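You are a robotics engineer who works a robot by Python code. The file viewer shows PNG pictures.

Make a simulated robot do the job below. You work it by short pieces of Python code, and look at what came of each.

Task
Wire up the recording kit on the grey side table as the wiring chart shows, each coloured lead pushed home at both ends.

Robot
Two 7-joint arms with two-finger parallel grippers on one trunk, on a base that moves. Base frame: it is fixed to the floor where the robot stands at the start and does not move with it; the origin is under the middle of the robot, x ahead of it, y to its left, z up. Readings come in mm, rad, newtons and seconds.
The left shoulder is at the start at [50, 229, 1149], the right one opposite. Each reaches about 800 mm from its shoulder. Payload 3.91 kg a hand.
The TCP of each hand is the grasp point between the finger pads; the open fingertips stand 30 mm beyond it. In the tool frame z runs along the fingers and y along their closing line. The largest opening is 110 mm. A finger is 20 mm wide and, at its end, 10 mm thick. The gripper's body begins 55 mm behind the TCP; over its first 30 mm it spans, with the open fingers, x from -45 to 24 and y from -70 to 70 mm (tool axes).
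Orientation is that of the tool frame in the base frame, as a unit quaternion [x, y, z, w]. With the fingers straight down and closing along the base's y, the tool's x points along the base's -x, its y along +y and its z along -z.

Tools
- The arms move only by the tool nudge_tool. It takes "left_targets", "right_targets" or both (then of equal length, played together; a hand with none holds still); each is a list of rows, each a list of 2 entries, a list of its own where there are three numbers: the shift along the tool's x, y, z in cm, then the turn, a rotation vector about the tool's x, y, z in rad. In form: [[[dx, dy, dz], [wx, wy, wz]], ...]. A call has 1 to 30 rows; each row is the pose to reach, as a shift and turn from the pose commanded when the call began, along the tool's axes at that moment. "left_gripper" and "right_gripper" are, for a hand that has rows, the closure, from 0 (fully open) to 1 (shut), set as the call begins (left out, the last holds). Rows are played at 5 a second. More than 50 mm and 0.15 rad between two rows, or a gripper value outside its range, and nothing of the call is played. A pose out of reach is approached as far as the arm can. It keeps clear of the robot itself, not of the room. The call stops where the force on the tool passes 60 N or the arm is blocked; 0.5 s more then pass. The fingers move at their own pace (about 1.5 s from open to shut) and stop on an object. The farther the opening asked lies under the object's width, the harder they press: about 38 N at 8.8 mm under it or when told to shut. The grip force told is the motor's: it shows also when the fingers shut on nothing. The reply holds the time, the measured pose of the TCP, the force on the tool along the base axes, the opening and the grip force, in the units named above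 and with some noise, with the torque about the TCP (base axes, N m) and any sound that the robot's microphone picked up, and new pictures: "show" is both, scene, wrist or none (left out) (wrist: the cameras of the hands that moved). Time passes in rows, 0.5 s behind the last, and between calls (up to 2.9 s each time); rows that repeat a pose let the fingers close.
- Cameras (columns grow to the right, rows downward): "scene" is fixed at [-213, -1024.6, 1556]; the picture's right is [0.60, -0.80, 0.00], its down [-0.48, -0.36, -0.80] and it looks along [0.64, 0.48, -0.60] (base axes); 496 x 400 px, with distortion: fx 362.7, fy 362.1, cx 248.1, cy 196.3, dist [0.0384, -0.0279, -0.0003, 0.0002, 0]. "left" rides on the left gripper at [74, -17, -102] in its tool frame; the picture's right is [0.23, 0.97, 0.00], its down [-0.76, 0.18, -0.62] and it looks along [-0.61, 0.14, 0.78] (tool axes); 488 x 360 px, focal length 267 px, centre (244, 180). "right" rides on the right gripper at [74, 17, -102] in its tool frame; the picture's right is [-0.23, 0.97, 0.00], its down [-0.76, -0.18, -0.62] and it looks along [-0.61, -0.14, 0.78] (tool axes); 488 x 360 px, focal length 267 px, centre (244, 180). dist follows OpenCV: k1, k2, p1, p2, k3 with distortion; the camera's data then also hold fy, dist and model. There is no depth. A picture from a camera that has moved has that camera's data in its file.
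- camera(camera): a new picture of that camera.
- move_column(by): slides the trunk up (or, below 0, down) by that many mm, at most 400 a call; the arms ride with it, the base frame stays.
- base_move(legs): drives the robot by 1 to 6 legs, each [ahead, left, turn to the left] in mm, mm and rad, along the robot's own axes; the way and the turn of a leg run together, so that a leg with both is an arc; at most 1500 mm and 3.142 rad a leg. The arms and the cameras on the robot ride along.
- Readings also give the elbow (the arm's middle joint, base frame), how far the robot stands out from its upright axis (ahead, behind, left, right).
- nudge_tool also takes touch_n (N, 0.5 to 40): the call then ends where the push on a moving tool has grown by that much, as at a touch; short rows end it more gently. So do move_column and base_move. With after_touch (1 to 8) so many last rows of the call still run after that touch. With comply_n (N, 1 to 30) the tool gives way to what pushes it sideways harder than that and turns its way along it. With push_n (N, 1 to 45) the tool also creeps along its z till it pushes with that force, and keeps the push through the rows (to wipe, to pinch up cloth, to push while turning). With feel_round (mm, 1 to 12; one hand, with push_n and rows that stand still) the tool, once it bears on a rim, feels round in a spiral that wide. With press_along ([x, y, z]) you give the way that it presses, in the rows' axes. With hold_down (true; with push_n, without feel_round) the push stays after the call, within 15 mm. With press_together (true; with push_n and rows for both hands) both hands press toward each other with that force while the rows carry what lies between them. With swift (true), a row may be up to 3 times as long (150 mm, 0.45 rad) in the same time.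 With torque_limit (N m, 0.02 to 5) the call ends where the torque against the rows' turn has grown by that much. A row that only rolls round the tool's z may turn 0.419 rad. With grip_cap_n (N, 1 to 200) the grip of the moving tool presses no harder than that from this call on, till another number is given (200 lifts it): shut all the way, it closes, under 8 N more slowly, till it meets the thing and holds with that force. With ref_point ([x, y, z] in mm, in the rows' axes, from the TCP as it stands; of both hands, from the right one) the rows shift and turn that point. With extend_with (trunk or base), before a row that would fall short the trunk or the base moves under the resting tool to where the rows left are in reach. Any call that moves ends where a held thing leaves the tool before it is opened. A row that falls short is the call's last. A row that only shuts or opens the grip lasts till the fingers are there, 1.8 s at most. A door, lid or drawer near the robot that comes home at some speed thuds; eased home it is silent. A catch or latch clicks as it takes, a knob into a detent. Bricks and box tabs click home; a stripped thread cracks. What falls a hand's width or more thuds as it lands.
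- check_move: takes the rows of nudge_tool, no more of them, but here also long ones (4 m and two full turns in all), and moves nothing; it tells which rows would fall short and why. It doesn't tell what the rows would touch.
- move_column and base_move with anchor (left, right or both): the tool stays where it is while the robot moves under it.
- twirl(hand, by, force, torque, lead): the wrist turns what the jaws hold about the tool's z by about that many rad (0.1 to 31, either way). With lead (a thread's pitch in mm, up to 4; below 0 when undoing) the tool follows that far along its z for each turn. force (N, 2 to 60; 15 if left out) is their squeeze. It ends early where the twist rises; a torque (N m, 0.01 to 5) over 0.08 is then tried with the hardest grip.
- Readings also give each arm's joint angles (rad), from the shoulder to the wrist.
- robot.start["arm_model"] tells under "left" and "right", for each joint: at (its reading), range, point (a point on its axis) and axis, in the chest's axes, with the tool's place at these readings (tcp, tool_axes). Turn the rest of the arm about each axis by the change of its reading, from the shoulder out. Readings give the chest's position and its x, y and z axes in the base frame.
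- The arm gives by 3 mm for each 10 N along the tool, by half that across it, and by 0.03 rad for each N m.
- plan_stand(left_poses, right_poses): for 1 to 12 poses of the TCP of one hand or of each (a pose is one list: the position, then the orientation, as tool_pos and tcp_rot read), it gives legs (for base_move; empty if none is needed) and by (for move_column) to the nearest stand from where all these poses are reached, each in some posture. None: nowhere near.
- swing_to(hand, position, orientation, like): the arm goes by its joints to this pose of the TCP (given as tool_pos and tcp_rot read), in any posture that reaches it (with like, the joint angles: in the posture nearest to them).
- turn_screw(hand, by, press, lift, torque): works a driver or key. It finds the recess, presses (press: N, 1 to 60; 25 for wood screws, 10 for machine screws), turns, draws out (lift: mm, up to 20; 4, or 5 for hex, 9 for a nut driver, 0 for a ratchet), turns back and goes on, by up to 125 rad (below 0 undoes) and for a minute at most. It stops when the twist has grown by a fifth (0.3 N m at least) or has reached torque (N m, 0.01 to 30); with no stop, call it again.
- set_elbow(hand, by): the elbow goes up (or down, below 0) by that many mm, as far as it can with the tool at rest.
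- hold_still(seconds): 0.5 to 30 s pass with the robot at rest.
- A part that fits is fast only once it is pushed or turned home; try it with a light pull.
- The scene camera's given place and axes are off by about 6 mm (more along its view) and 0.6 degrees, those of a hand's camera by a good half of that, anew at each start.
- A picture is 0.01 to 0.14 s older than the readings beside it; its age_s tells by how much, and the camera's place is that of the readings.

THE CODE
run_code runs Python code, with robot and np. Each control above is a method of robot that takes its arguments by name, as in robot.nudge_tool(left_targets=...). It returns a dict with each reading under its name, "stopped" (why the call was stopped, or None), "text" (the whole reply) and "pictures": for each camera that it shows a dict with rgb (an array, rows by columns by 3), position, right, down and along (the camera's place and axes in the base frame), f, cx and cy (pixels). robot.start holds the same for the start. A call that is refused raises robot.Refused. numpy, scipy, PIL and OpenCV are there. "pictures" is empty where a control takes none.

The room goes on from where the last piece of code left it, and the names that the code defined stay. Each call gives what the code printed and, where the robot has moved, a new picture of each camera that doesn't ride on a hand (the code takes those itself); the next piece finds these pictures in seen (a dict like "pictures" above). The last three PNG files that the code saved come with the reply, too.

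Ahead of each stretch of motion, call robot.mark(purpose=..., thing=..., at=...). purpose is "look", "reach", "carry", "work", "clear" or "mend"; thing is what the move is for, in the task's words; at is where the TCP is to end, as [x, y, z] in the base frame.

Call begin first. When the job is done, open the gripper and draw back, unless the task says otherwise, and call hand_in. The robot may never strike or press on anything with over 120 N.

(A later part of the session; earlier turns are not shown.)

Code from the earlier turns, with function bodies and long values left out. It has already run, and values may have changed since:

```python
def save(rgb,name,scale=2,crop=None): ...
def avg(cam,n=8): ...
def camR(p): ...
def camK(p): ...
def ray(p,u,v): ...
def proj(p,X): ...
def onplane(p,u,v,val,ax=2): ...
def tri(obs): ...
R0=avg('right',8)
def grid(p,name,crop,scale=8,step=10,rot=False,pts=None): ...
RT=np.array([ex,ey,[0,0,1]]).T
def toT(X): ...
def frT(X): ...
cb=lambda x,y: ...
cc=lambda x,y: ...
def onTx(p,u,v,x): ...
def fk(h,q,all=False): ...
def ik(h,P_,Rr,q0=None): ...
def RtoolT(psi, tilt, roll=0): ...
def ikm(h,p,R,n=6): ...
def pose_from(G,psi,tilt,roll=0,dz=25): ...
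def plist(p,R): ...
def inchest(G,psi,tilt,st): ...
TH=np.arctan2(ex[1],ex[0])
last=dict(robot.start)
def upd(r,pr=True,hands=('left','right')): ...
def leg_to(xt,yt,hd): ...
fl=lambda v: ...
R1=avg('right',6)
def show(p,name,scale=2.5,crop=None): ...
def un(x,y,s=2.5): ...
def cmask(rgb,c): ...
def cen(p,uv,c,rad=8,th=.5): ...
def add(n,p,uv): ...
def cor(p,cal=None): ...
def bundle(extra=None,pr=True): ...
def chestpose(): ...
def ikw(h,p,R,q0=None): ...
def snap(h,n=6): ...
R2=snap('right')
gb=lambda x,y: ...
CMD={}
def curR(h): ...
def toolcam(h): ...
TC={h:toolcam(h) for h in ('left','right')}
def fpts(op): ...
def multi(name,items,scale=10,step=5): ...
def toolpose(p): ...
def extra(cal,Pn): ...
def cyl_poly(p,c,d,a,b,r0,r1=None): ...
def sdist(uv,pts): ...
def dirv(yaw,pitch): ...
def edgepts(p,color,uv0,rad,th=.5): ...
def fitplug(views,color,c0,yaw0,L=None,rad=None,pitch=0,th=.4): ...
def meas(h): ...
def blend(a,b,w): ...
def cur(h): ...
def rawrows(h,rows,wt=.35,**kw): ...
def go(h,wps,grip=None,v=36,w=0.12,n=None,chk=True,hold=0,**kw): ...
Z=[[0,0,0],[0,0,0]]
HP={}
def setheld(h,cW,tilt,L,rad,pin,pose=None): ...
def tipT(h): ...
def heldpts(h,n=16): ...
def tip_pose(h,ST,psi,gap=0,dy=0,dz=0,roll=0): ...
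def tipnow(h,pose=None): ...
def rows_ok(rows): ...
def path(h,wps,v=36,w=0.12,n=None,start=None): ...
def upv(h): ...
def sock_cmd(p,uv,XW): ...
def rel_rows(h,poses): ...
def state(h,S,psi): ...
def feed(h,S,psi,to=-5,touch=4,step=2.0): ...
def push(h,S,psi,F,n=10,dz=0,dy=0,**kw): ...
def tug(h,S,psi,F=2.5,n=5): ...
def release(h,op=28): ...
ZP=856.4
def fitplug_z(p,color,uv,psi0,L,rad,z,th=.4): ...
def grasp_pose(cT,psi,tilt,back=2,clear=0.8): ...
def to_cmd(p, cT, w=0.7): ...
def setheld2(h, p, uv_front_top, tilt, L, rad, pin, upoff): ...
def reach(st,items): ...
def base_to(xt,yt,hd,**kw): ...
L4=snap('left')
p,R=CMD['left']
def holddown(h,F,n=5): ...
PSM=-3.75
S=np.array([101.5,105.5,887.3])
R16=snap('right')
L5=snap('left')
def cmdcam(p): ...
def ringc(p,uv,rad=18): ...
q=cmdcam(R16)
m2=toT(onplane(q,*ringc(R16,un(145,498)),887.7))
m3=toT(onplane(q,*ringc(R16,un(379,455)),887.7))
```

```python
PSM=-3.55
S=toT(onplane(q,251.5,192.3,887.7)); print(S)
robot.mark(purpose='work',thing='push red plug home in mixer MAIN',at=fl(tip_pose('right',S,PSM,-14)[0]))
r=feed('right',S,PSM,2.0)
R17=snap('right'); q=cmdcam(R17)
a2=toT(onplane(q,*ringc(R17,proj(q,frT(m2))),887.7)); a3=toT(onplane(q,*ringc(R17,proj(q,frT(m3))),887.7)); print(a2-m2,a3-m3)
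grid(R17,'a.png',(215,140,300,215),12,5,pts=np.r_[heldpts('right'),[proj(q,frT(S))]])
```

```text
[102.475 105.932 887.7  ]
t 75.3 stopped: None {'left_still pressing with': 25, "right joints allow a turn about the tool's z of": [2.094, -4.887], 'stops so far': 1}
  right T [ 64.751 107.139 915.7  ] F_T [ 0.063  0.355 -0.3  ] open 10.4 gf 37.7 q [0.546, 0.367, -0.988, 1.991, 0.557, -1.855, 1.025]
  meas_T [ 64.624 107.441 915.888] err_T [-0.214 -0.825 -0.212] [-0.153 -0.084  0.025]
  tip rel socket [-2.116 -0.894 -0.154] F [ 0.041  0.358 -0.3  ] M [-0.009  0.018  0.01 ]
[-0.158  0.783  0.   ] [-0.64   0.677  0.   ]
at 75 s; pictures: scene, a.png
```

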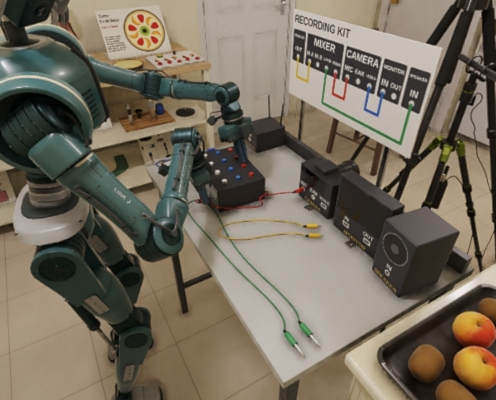

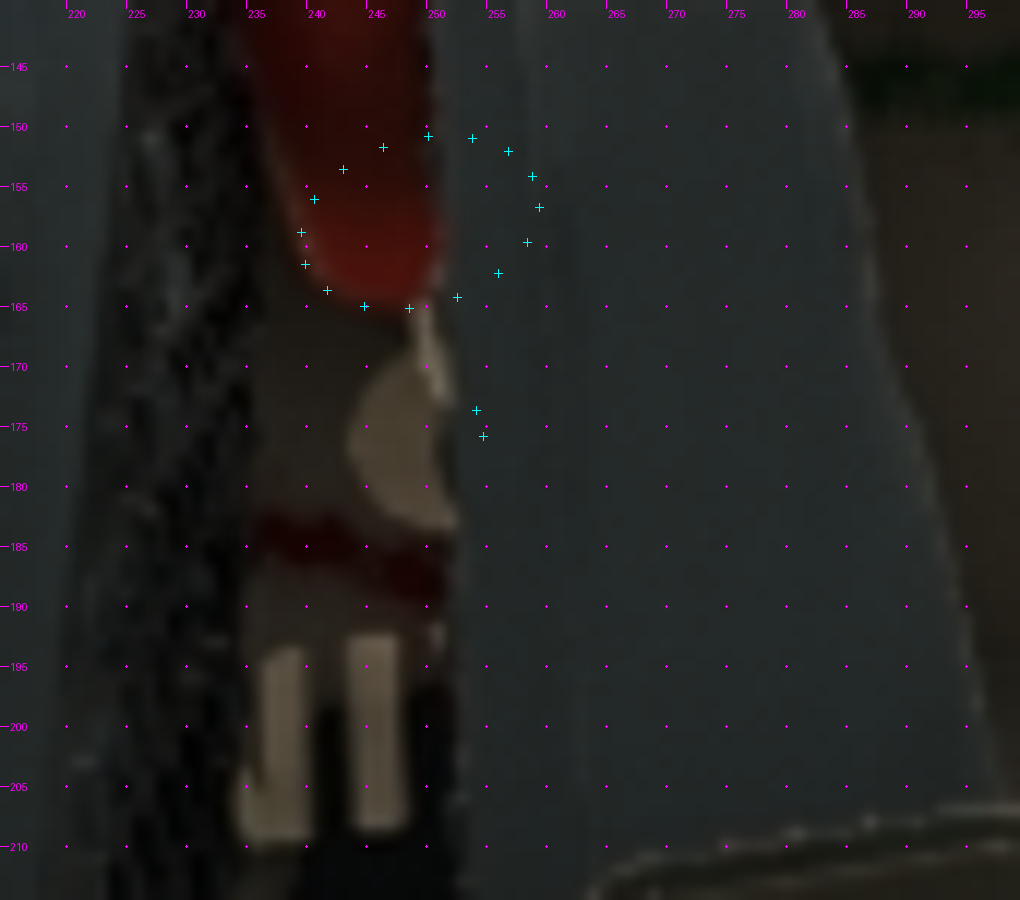

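```python
S=S+[-0.4,0.6,0]
r=feed('right',S,PSM,-6,touch=5,step=1.6)
def depth(h,S,psi): return ((tipnow(h)-S)@dirv(np.radians(psi),0))
if depth('right',S,PSM)>3:
    r=push('right',S,PSM,17,10,dz=0.3)
R18=snap('right'); grid(R18,'a.png',(200,90,350,215),8,10,pts=heldpts('right')); print(np.array(last['left_force'])@RT,toT(last['left_tool_pos']))
```

```text
t 76.9 stopped: stopped in row 5 (right hand): the force on the tool changed by as much as was asked; the commanded pose now lies on the row's line, as far along as the tool got {'left_still pressing with': 25, "right joints allow a turn about the tool's z of": [2.094, -4.887], 'stops so far': 1, 'stopped in row 5 (right hand)': "the force on the tool changed by as much as was asked; the commanded pose now lies on the row's line, as far along as the tool got"}
  right T [ 69.835 108.493 918.   ] F_T [ 2.32  -1.058  1.9  ] open 10.4 gf 38.4 q [0.553, 0.361, -0.986, 1.977, 0.555, -1.848, 1.018]
  meas_T [ 70.236 107.866 916.848] err_T [-2.186 -0.505  0.748] [-0.067 -0.403 -0.011]
  tip rel socket [ 4.05  -0.667  1.002] F [ 2.381 -0.912  1.9  ] M [-0.017 -0.121 -0.02 ]
t 79.3 stopped: None {'left_mean force': [0.69, 3.57, 23.58], 'left_still pressing with': 25, 'right_mean force': [-12.03, 4.26, 4.92], "right joints allow a turn about the tool's z of": [2.094, -4.538], 'heard': 'snap', 'stops so far': 1}
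  right T [ 79.403 107.336 917.3  ] F_T [-16.261  -1.011   4.2  ] open 10.4 gf 38.1 q [0.579, 0.342, -0.974, 1.925, 0.581, -1.854, 0.993]
  meas_T [ 79.728 107.15  917.522] err_T [ 9.494 -0.716  0.375] [-0.287  1.261  0.097]
  tip rel socket [12.95  -0.915  0.906] F [-16.167  -2.016   4.2  ] M [-0.057  0.263 -0.16 ]
[ 0.342  3.207 24.5  ] [238.952 187.728 966.5  ]
at 79 s; pictures: scene, a.png
```

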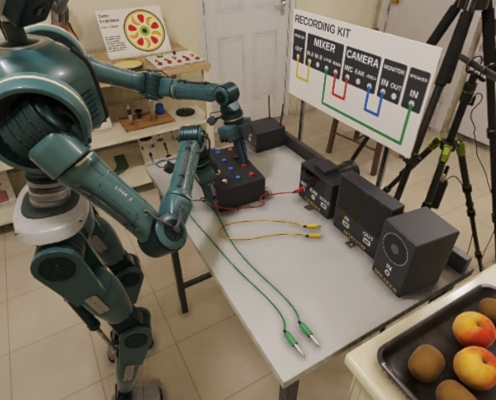

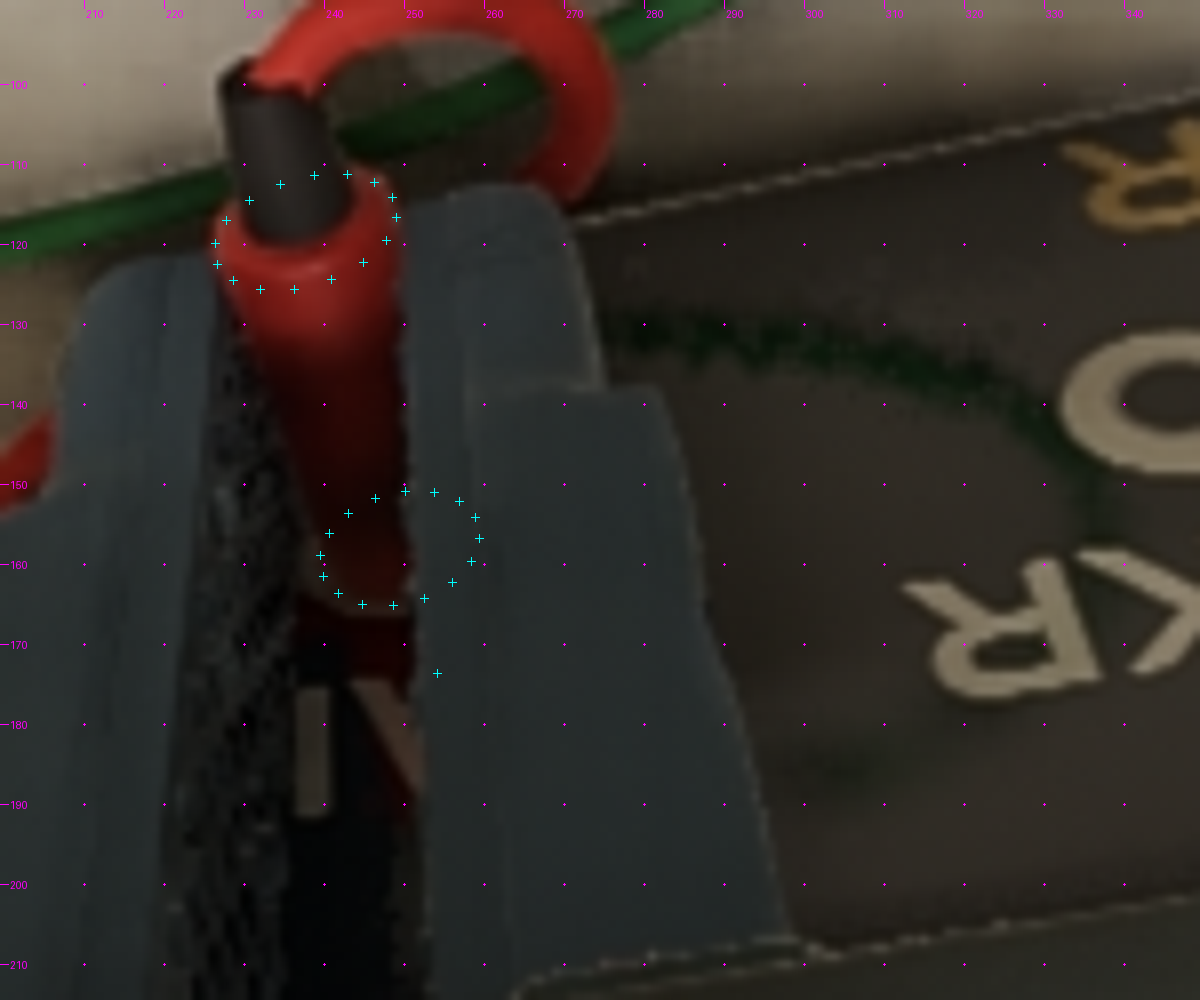

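```python
def tug(h,S,psi,mm=4.5):
    d=HP[h]['d']; rows=[[[float(a) for a in -d*m/10],[0,0,0]] for m in (mm*.6,mm,mm)]
    r=rawrows(h,rows,wt=1); state(h,S,psi); return r
r=tug('right',S,PSM,4.5)
```

```text
t 80.1 stopped: None {'left_still pressing with': 25, "right joints allow a turn about the tool's z of": [2.094, -4.538], 'stops so far': 1}
  right T [ 79.18  107.347 917.   ] F_T [-6.951 -1.08   3.   ] open 10.4 gf 37.8 q [0.574, 0.347, -0.976, 1.936, 0.572, -1.848, 0.997]
  meas_T [ 79.214 107.17  917.125] err_T [ 3.977 -0.253 -0.463] [ 0.084 -0.494 -0.042]
  tip rel socket [12.68  -0.896  0.81 ] F [-6.87  -1.509  3.   ] M [-0.038  0.161 -0.07 ]
at 80 s; pictures: scene
```

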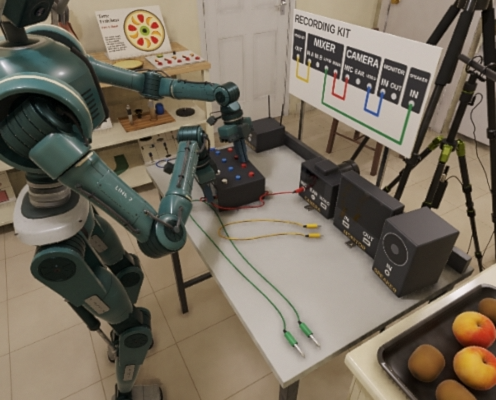

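```python
r=tug('right',S,PSM,5.0)
if depth('right',S,PSM)>11.5:
    robot.mark(purpose='clear',thing='red plug in mixer MAIN',at=fl(CMD['right'][0]+[0,0,40]))
    release('right',24)
    y2,py2=fitplug_z(R2,'yellow',(65,106),-28,28.3,6,ZP); y1,py1=fitplug_z(R2,'yellow',(100,104),-28,28.3,6,ZP)
    robot.mark(purpose='reach',thing='yellow plug',at=fl(grasp_pose(y2,py2,12)[0]))
    p,R=CMD['right']; d=dirv(np.radians(py2),0)
    r=go('right',[(p-R[:,2]*35,R),pose_from((130,10,975),-12,10,dz=28),pose_from(y2-18*d+[0,0,55],py2,12,dz=28)],v=32)
    R19=snap('right'); show(R19,'r.png')
```

```text
t 80.9 stopped: None {'left_still pressing with': 25, "right joints allow a turn about the tool's z of": [2.094, -4.538], 'stops so far': 1}
  right T [ 77.92  107.232 917.3  ] F_T [ 3.934 -1.006  2.5  ] open 10.4 gf 38.6 q [0.567, 0.353, -0.979, 1.95, 0.557, -1.843, 1.004]
  meas_T [ 77.861 107.312 917.001] err_T [ 3.638 -0.163 -0.154] [ 0.061 -0.892 -0.214]
  tip rel socket [11.759 -0.913  1.239] F [ 3.989 -0.76   2.5  ] M [-0.035 -0.085 -0.03 ]
t 82.4 stopped: None {'left_mean force': [-0.74, 5.24, 25.2], 'left_still pressing with': 25, 'right_mean force': [0.78, -0.36, -0.07], "right joints allow a turn about the tool's z of": [2.094, -4.538], 'stops so far': 1}
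  right T [ 77.342 107.306 917.   ] F_T [-0.309 -0.79  -0.4  ] open 24.8 gf 0.0 q [0.565, 0.354, -0.983, 1.953, 0.552, -1.84, 1.005]
  meas_T [ 77.971 107.489 916.863] err_T [ 0.11   0.177 -0.139] [ 0.035 -0.272 -0.027]
plug [ 287.353 -149.388  856.4  ] psi -28.62 rms 0.53 mean 0.34
plug [ 305.636 -114.785  856.4  ] psi -27.87 rms 0.36 mean 0.28
t 85.7 stopped: None {'left_still pressing with': 25, "right joints allow a turn about the tool's z of": [3.142, -3.84], 'stops so far': 1}
  right T [ 264.915 -135.638  935.1  ] F_T [-0.331 -1.237  0.3  ] open 24.8 gf 0.0 q [1.035, 0.55, -1.028, 1.122, 0.925, -1.442, 0.796]
  meas_T [ 265.35  -135.52   935.056] err_T [-1.094  2.455 -3.732] [0.307 0.719 0.206]
at 86 s; pictures: scene, r.png
```

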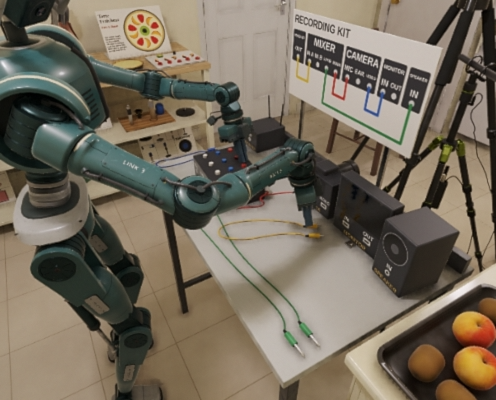

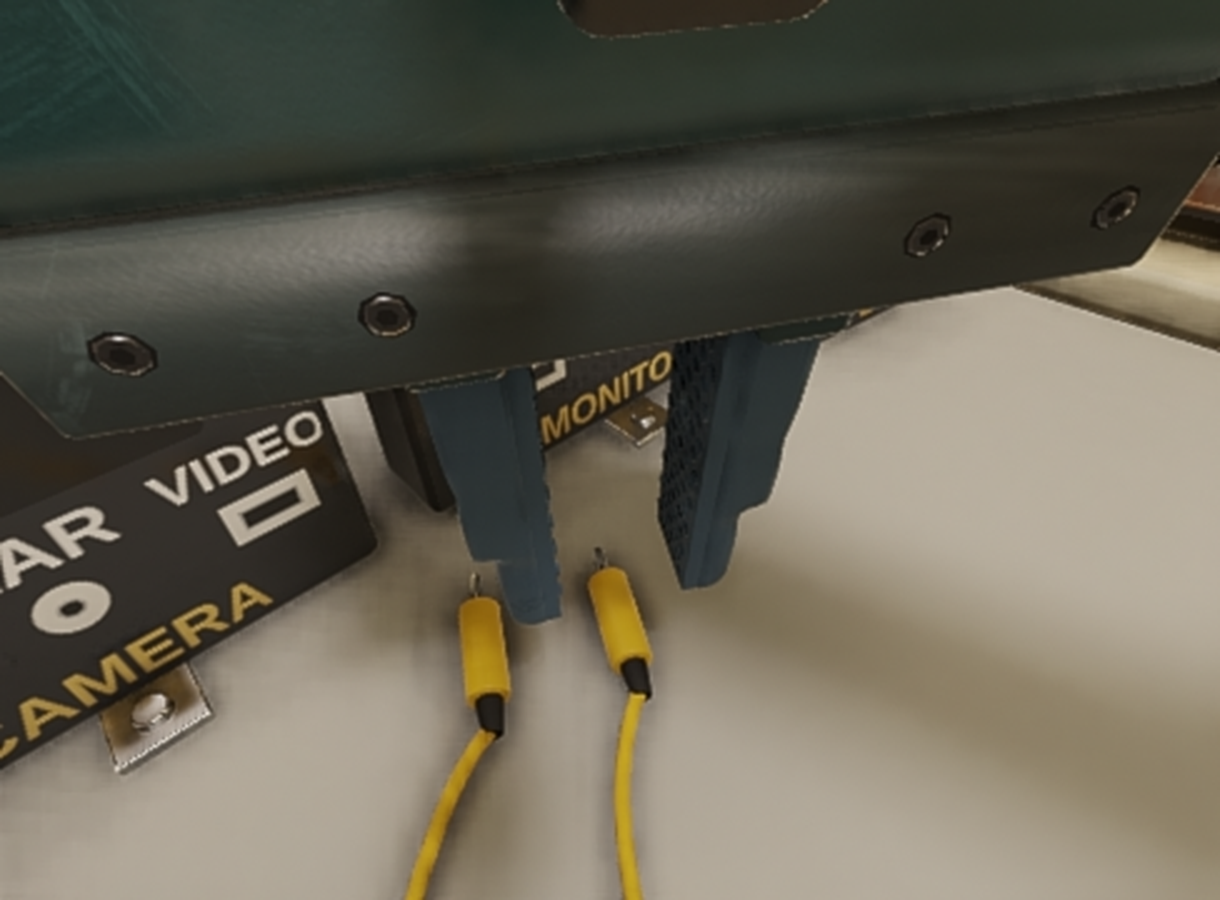

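```python
CMD['right']=meas('right')
y2,py2=fitplug_z(R19,'yellow',un(620,615),-28,28.3,6,ZP); y1,py1=fitplug_z(R19,'yellow',un(485,648),-28,28.3,6,ZP)
y2c=to_cmd(R19,y2,1); print(y2c)
tg=grasp_pose(y2c,py2,12,clear=1.0)
r=go('right',[tg],grip=25,v=15,touch_n=4)
R20=snap('right'); show(R20,'r.png')
```

```text
plug [ 287.475 -152.537  856.4  ] psi -27.45 rms 0.96 mean 0.75
plug [ 305.407 -117.817  856.4  ] psi -27.56 rms 0.9 mean 0.71
[ 286.951 -152.58   856.4  ]
t 88.3 stopped: None {'left_still pressing with': 25, "right joints allow a turn about the tool's z of": [2.443, -3.665], 'stops so far': 1}
  right T [ 280.978 -149.125  884.7  ] F_T [-0.435  0.246  0.4  ] open 24.8 gf 0.1 q [1.011, 0.463, -1.035, 0.888, 0.897, -1.285, 0.674]
  meas_T [ 281.305 -150.268  884.614] err_T [ 1.189 -1.238  1.391] [-0.066  0.122  0.096]
at 88 s; pictures: scene, r.png
```

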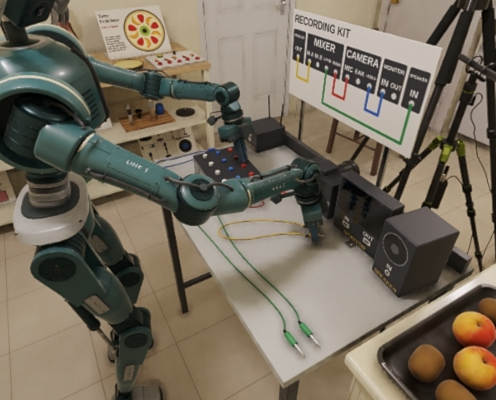

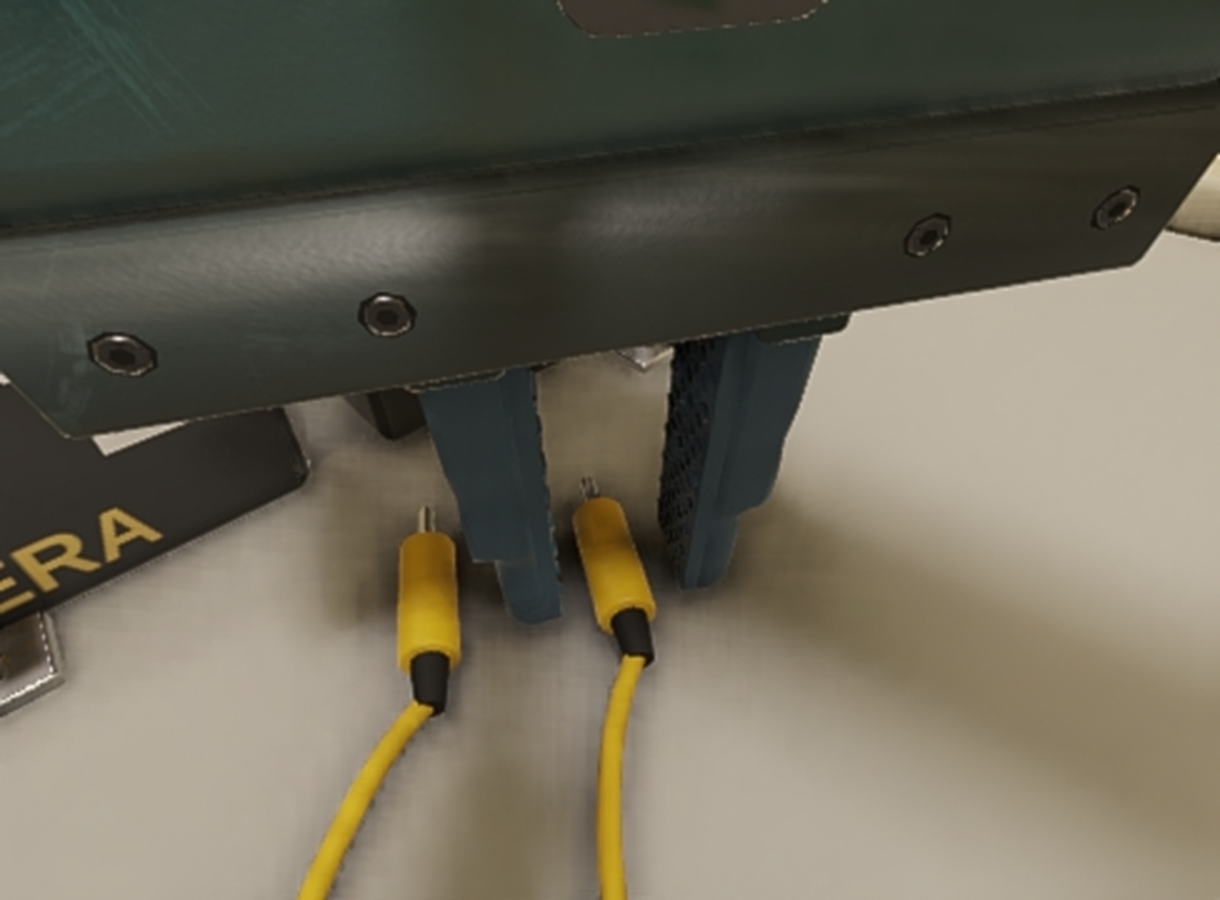

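```python
CMD['right']=blend(CMD['right'],meas('right'),.6); p,R=CMD['right']; dW=RT@dirv(np.radians(py2),0)
r=rawrows('right',rel_rows('right',[(p-[0,0,1.4]-2*dW,R)])); z1=meas('right')[0][2]
r=rawrows('right',[Z],right_gripper=1.0); z2=meas('right')[0][2]; print(z1,z2,CMD['right'][0][2])
R21=snap('right'); grid(R21,'a.png',(200,85,290,185),11,5)
setheld2('right',R21,163,12,28.5,6,14,-27)
SA=2*a2-a3; print(SA)
wps=[(CMD['right'][0]+[0,0,40],R),pose_from((150,-165,960),-20,14,dz=28),pose_from((50,-70,1010),-10,24,dz=28),pose_from((35,70,1010),-5,24,dz=28),pose_from((38,210,945),PSM,16,dz=28),tip_pose('right',SA,PSM,18,7,0)]
go('right',wps,v=32,chk='only')
```

```text
t 88.8 stopped: None {'left_still pressing with': 25, "right joints allow a turn about the tool's z of": [2.443, -3.665], 'stops so far': 1}
  right T [ 278.549 -147.569  883.3  ] F_T [-0.011 -0.223 -0.4  ] open 24.8 gf 0.0 q [1.005, 0.464, -1.035, 0.895, 0.895, -1.285, 0.681]
  meas_T [ 279.612 -147.748  882.387] err_T [ 0.391  1.275 -0.465] [ 0.008 -0.005  0.056]
t 89.6 stopped: None {'left_mean force': [-0.94, 4.92, 25.45], 'left_still pressing with': 25, 'right_mean force': [-0.17, -0.18, 0.1], "right joints allow a turn about the tool's z of": [2.443, -3.665], 'stops so far': 1}
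  right T [ 278.292 -148.227  883.1  ] F_T [ 0.058 -0.63  -0.3  ] open 10.8 gf 38.1 q [1.004, 0.466, -1.035, 0.899, 0.894, -1.283, 0.682]
  meas_T [ 278.377 -148.397  882.339] err_T [-0.982  0.181 -0.351] [-0.069 -0.081  0.055]
882.3873407391707 882.3386641416781 882.5669525814332
[-0.633  0.    27.738]
[113.119 274.238 887.7  ]
CHECK (no move): every row is in reach
at 90 s; pictures: scene, a.png
```

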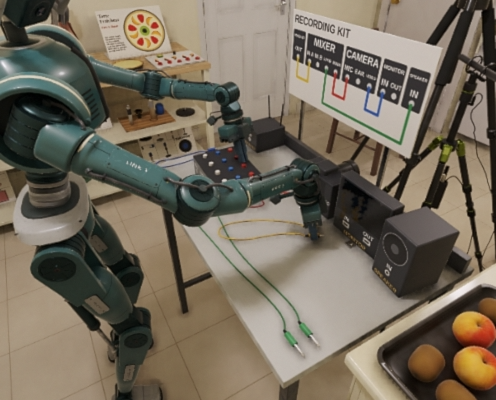

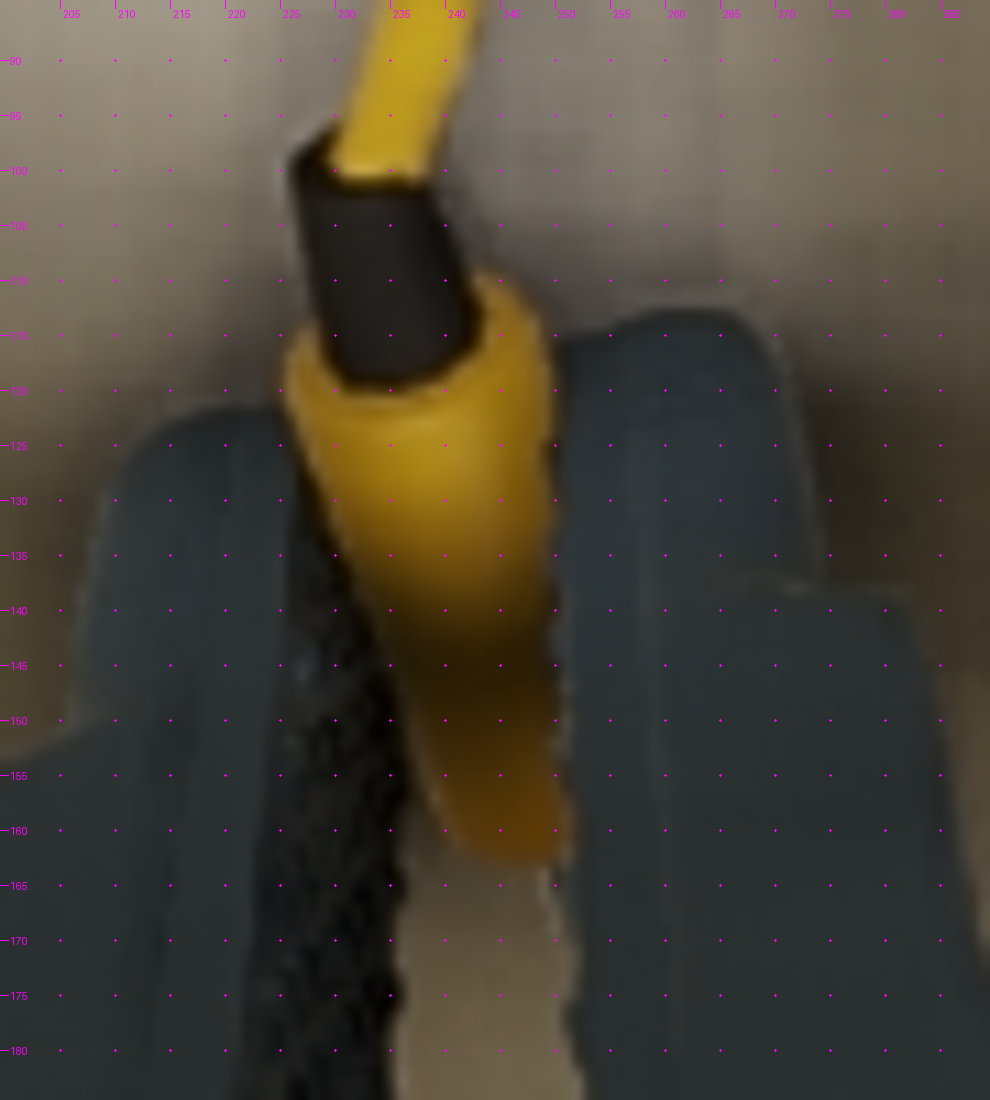

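```python
ZS=888.7
setheld2('right',R21,163.8,12,28.5,6,14,-(882.5-855.2))
SA=np.array([112.3,274.2,ZS]); wps[-1]=tip_pose('right',SA,PSM,18,8,0)
print(toT(last['left_elbow']))
robot.mark(purpose='carry',thing='yellow lead plug to mixer IN A',at=fl(tip_pose('right',SA,PSM,2)[0]))
r=go('right',wps,v=30,wt=.9)
R22=snap('right'); show(R22,'r.png'); print(tipnow('right'))
```

```text
[-1.576  0.    28.245]
[  69.233  491.338 1116.8  ]
t 95.6 stopped: None {'left_still pressing with': 25, "right joints allow a turn about the tool's z of": [1.92, -4.887], 'stops so far': 1}
  right T [ 60.035 284.344 915.1  ] F_T [ 0.281 -0.641 -0.6  ] open 10.8 gf 38.0 q [1.042, -0.045, -1.609, 1.641, 0.833, -1.602, 1.595]
  meas_T [ 60.583 283.567 915.274] err_T [ 1.349 -1.94  -0.726] [ 0.014 -0.159 -0.004]
[ 96.254 281.363 888.072]
at 96 s; pictures: scene, r.png
```

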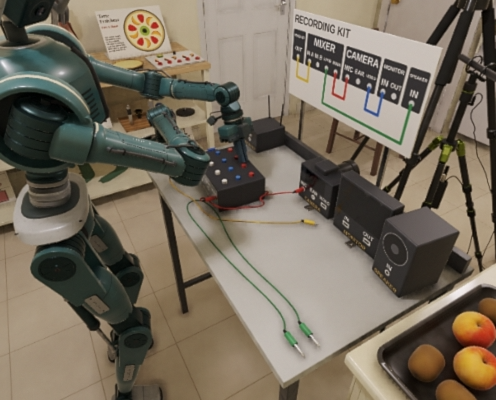

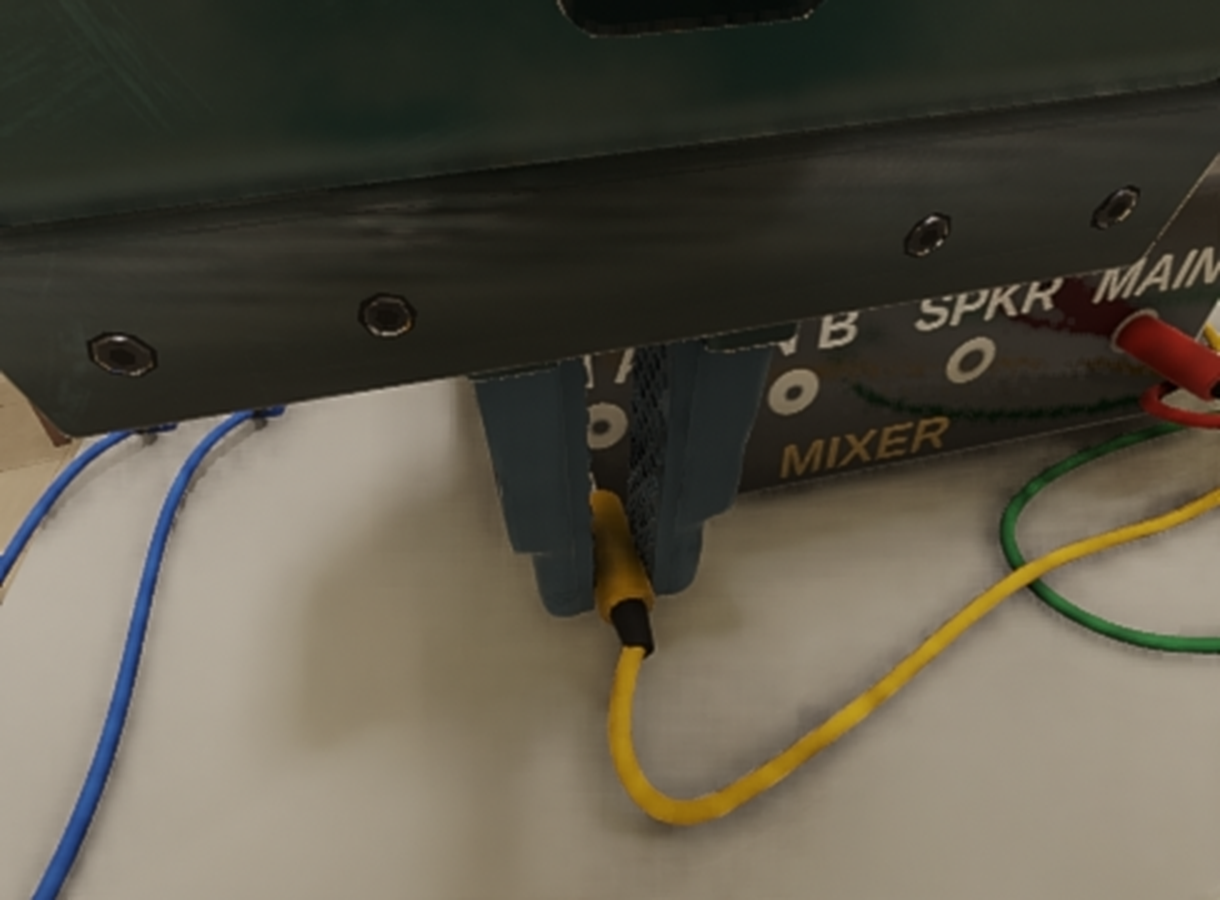

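```python
def holec(p,uv,rad=5):
    u,v=uv; g=p['rgb'].mean(2); Y,X=np.mgrid[:360,:488]
    for i in range(4):
        w=(X-u)**2+(Y-v)**2<rad**2; lo,hi=np.percentile(g[w],[5,85]); m=np.clip((hi-g)/(hi-lo)-.25,0,.6)*w; u,v=(m*X).sum()/m.sum(),(m*Y).sum()/m.sum()
    return u,v
q=cmdcam(R22); uv=holec(R22,un(601,425),4.5); S=toT(onplane(q,*uv,ZS)); m2=toT(onplane(q,*holec(R22,un(793,391)),ZS)); m3=toT(onplane(q,*ringc(R22,un(970,360),14),ZS)); print(uv,S,m2,m3)
robot.mark(purpose='work',thing='push yellow plug home in mixer IN A',at=fl(tip_pose('right',S,PSM,-14)[0]))
r=feed('right',S,PSM,2.5)
R23=snap('right'); q=cmdcam(R23)
a2=toT(onplane(q,*holec(R23,proj(q,frT(m2))),ZS)); a3=toT(onplane(q,*ringc(R23,proj(q,frT(m3)),15),ZS)); print(a2-m2,a3-m3)
grid(R23,'a.png',(215,140,300,215),12,5,pts=np.r_[heldpts('right'),[proj(q,frT(S))]])
```

```text
(np.float64(247.1835492477395), np.float64(188.49181345562008)) [111.01  273.056 888.7  ] [107.461 217.664 888.7  ] [104.694 161.768 888.7  ]
t 97.1 stopped: None {'left_still pressing with': 25, "right joints allow a turn about the tool's z of": [1.92, -4.887], 'stops so far': 1}
  right T [ 72.785 276.174 914.8  ] F_T [0.143 0.172 0.1  ] open 10.8 gf 38.4 q [1.066, -0.024, -1.609, 1.628, 0.857, -1.574, 1.569]
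  meas_T [ 72.629 276.291 914.809] err_T [-0.29   0.872 -1.191] [ 0.001 -0.1   -0.011]
  tip rel socket [-2.796  0.848 -1.129] F [0.132 0.18  0.1  ] M [-0.036  0.026  0.01 ]
[ 0.84  -0.231  0.   ] [ 0.775 -0.509  0.   ]
at 97 s; pictures: scene, a.png
```

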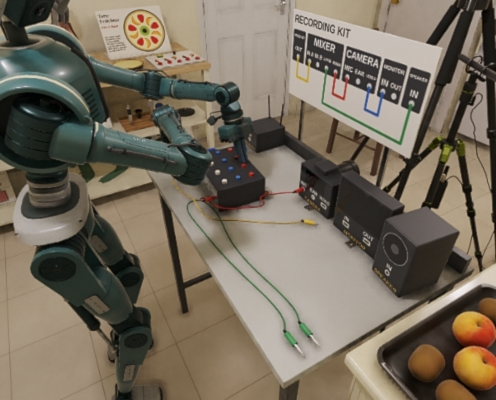

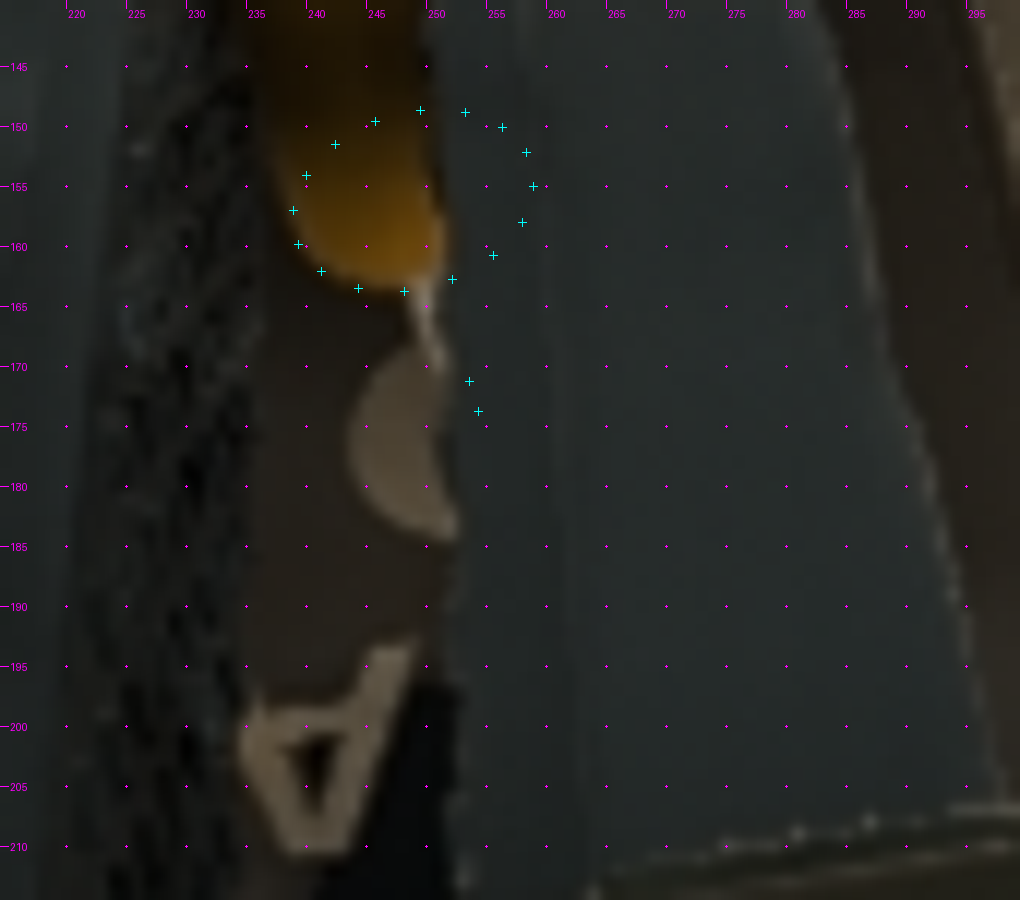

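```python
def shiftcmd(h,dT): CMD[h]=(CMD[h][0]+RT@np.array(dT,float),CMD[h][1])
shiftcmd('right',[0,0.4,-0.9])
r=feed('right',S,PSM,-6,touch=5,step=1.6)
if depth('right',S,PSM)>3:
    r=push('right',S,PSM,17,9,dz=0.5)
R24=snap('right'); grid(R24,'a.png',(140,90,290,215),8,10,pts=heldpts('right')); print(np.array(last['left_force'])@RT,toT(last['left_tool_pos']))
```

```text
t 98.6 stopped: None {'left_still pressing with': 25, "right joints allow a turn about the tool's z of": [1.92, -4.712], 'stops so far': 1}
  right T [ 78.866 276.    917.   ] F_T [-2.21  -1.187  2.3  ] open 10.8 gf 37.5 q [1.072, -0.026, -1.602, 1.607, 0.862, -1.569, 1.552]
  meas_T [ 78.939 275.565 916.701] err_T [-2.464  0.672  0.701] [ 0.07  -0.138 -0.14 ]
  tip rel socket [3.562 0.468 0.784] F [-2.132 -1.321  2.3  ] M [-0.018 -0.009 -0.01 ]
t 100.5 stopped: None {'left_mean force': [0.84, 3.87, 23.86], 'left_still pressing with': 25, 'right_mean force': [-9.45, 3.5, 1.78], "right joints allow a turn about the tool's z of": [1.92, -4.712], 'heard': 'snap', 'stops so far': 1}
  right T [ 89.643 274.827 917.2  ] F_T [-16.822  -1.475   2.5  ] open 10.8 gf 38.2 q [1.079, -0.031, -1.585, 1.56, 0.887, -1.555, 1.506]
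  meas_T [ 90.775 275.375 917.016] err_T [9.372 0.482 0.516] [0.04  0.697 0.076]
  tip rel socket [14.989  1.107  0.584] F [-16.698  -2.514   2.5  ] M [-0.11   0.258 -0.12 ]
[ 0.702  4.129 21.7  ] [239.084 187.677 966.5  ]
at 101 s; pictures: scene, a.png
```

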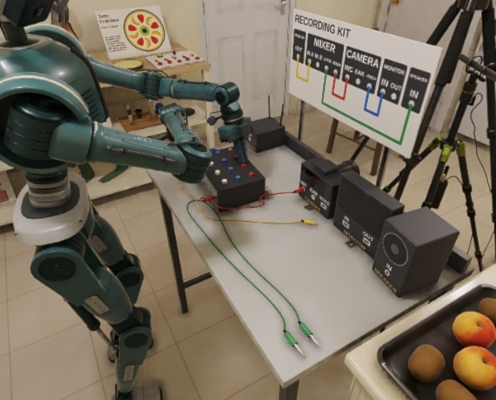

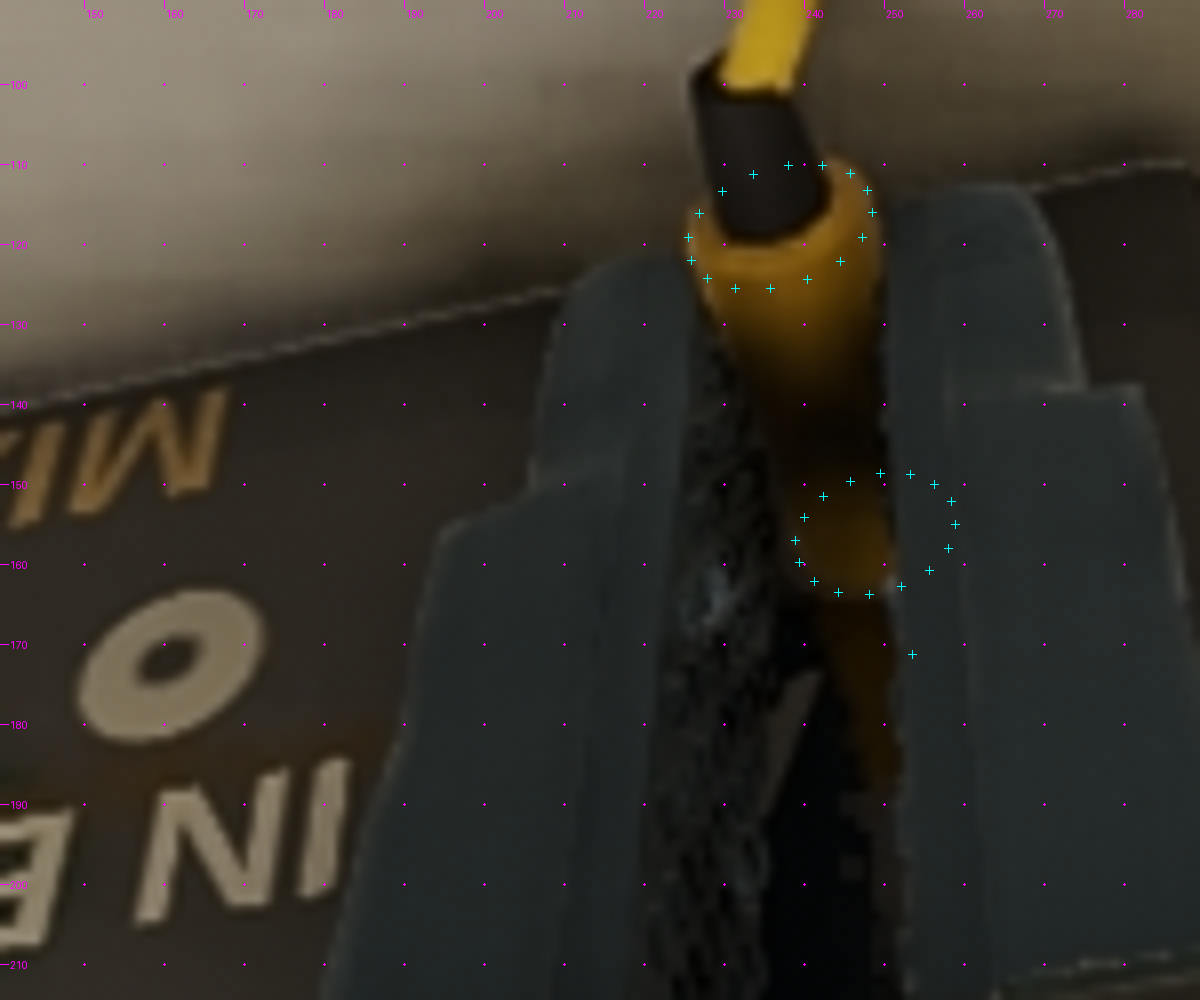

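```python
r=tug('right',S,PSM,8.9)
if depth('right',S,PSM)>12:
    robot.mark(purpose='clear',thing='yellow plug in mixer IN A',at=fl(CMD['right'][0]+[0,0,40]))
    release('right',28)
    g2,pg2=fitplug_z(R1,'green',un(843,591),-88,32,7,857.4)
    robot.mark(purpose='reach',thing='green plug',at=fl(grasp_pose(g2,pg2,12)[0]))
    p,R=CMD['right']; d=dirv(np.radians(pg2),0)
    r=go('right',[(p-R[:,2]*35,R),pose_from((70,130,965),-15,14,dz=28),pose_from((80,-200,960),-65,13,dz=28),pose_from(g2-18*d+[0,0,55],pg2,12,dz=28)],v=34,wt=.9)
    R25=snap('right'); show(R25,'r.png')
    S2=avg('scene',6); S2['cam']='scene'; grid(S2,'a.png',(150,140,330,280),7,50)
```

```text
t 101.2 stopped: None {'left_still pressing with': 25, "right joints allow a turn about the tool's z of": [1.92, -4.712], 'stops so far': 1}
  right T [ 89.38 274.93 916.8 ] F_T [-2.353 -1.358  1.5  ] open 10.8 gf 37.8 q [1.077, -0.033, -1.59, 1.567, 0.871, -1.56, 1.517]
  meas_T [ 89.897 274.704 916.764] err_T [ 8.005 -1.21  -0.361] [-0.28  -0.696 -0.138]
  tip rel socket [14.496  0.184  0.773] F [-2.264 -1.501  1.5  ] M [-0.045  0.022 -0.04 ]
t 102.0 stopped: None {'left_mean force': [-1.13, 5.23, 26.41], 'left_still pressing with': 25, 'right_mean force': [-0.99, -0.14, 0.7], "right joints allow a turn about the tool's z of": [1.92, -4.712], 'stops so far': 1}
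  right T [ 89.952 275.617 915.5  ] F_T [0.366 0.161 0.5  ] open 27.6 gf 0.0 q [1.075, -0.033, -1.592, 1.569, 0.867, -1.56, 1.518]
  meas_T [ 90.661 275.3   915.567] err_T [ 0.764  0.596 -1.197] [-0.043 -0.106  0.024]
plug [  87.705 -377.939  857.4  ] psi -87.31 rms 0.21 mean -0.14
t 106.8 stopped: None {'left_still pressing with': 25, "right joints allow a turn about the tool's z of": [1.396, -4.538], 'stops so far': 1}
  right T [  81.951 -355.448  941.4  ] F_T [-0.172  0.143 -0.9  ] open 27.6 gf 0.0 q [0.984, 1.22, -1.216, 1.412, 1.197, -1.344, 1.59]
  meas_T [  81.89  -356.19   940.273] err_T [-4.696 -2.046  0.484] [0.067 0.021 0.227]
at 107 s; pictures: scene, r.png, a.png
```

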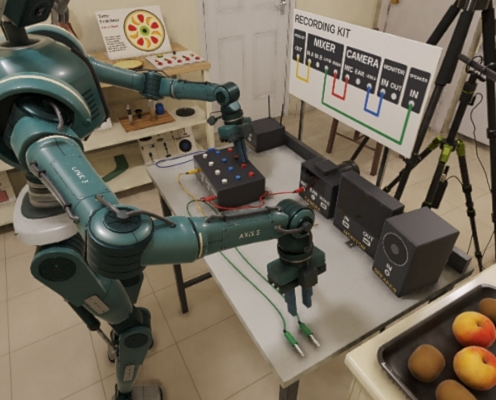

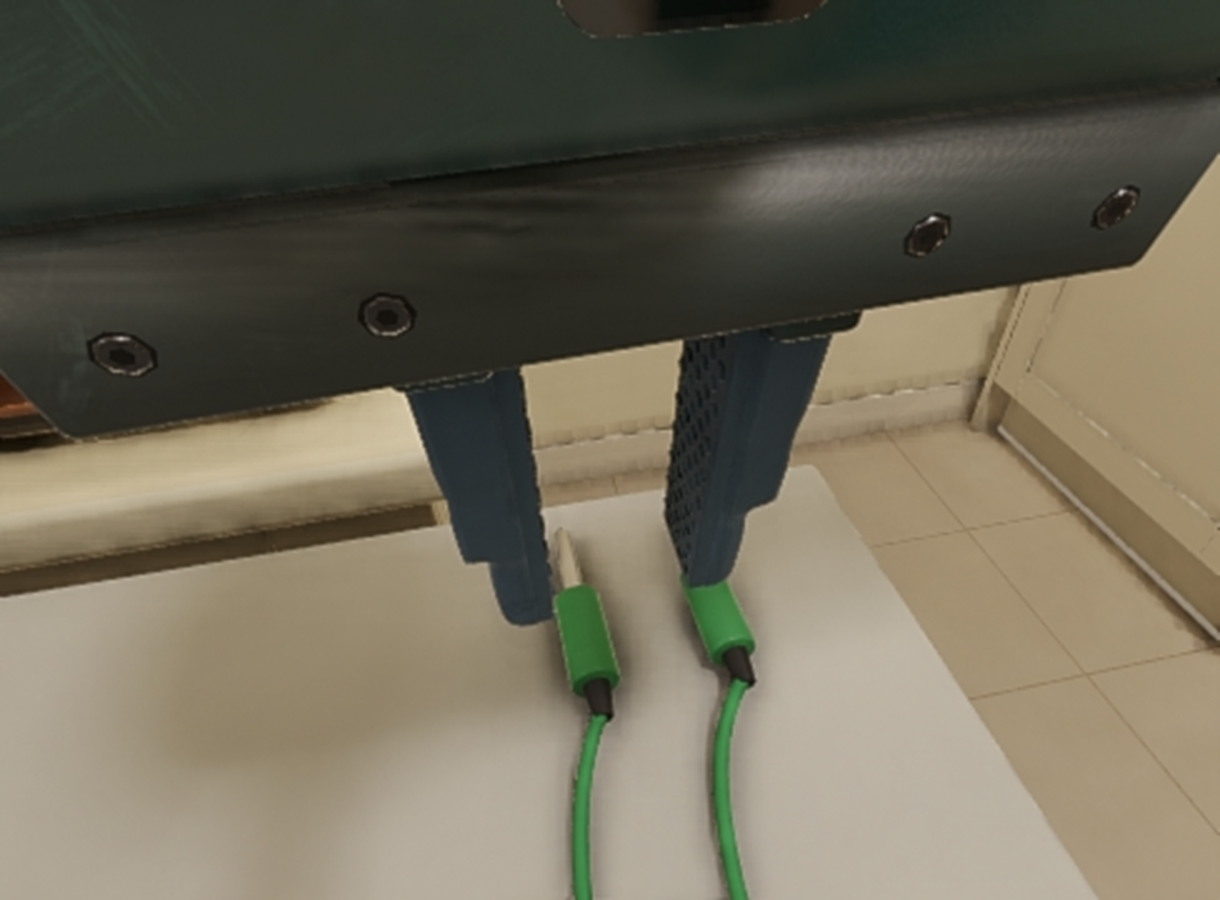

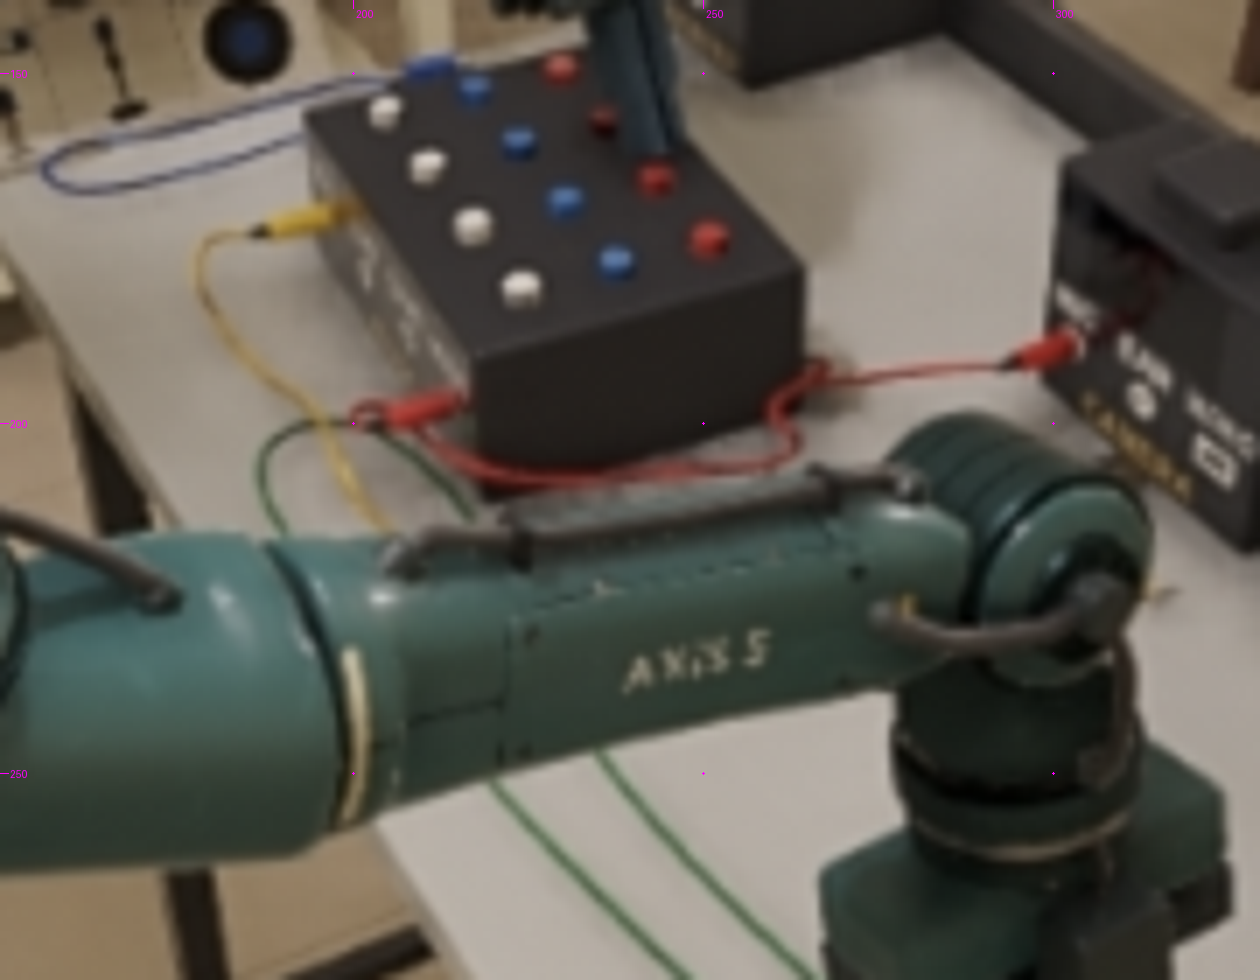

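```python
x=fitplug([R25,R0,R1],'green',frT([89,-381,857.5]),TH-np.radians(87.5))
g2,pg2=fitplug_z(R25,'green',un(585,635),-88,30,7.2,857.5)
A=toT(onplane(cor(R25),*un(560,529),857.5)); print('tip',A,np.linalg.norm(A-g2),np.degrees(np.arctan2(*(A-g2)[1::-1])))
g2c=to_cmd(R25,g2,1); print(g2c)
tg=grasp_pose(g2c,pg2,12,back=3,clear=1.0)
r=go('right',[(tg[0]+RT@[0,6,22],tg[1]),tg],v=15,touch_n=4,wt=.6)
R26=snap('right'); show(R26,'r.png')
```

```text
plug [  88.982 -382.545  856.061] yaw -86.95 L,r [28.52  6.65] rms 0.25
plug [  88.979 -380.206  857.5  ] psi -87.49 rms 0.92 mean -0.76
tip [  91.026 -426.557  857.5  ] 46.396432983044306 -87.47103106356376
[  89.462 -379.332  857.5  ]
t 109.6 stopped: None {'left_still pressing with': 25, "right joints allow a turn about the tool's z of": [1.396, -4.538], 'stops so far': 1}
  right T [  90.772 -369.598  882.4  ] F_T [-0.281  0.641 -0.5  ] open 27.6 gf 0.0 q [0.916, 1.107, -1.229, 1.204, 1.178, -1.227, 1.525]
  meas_T [  91.314 -369.876  881.858] err_T [ 2.222  0.996 -1.366] [ 0.28   0.341 -0.069]
at 110 s; pictures: scene, r.png
```

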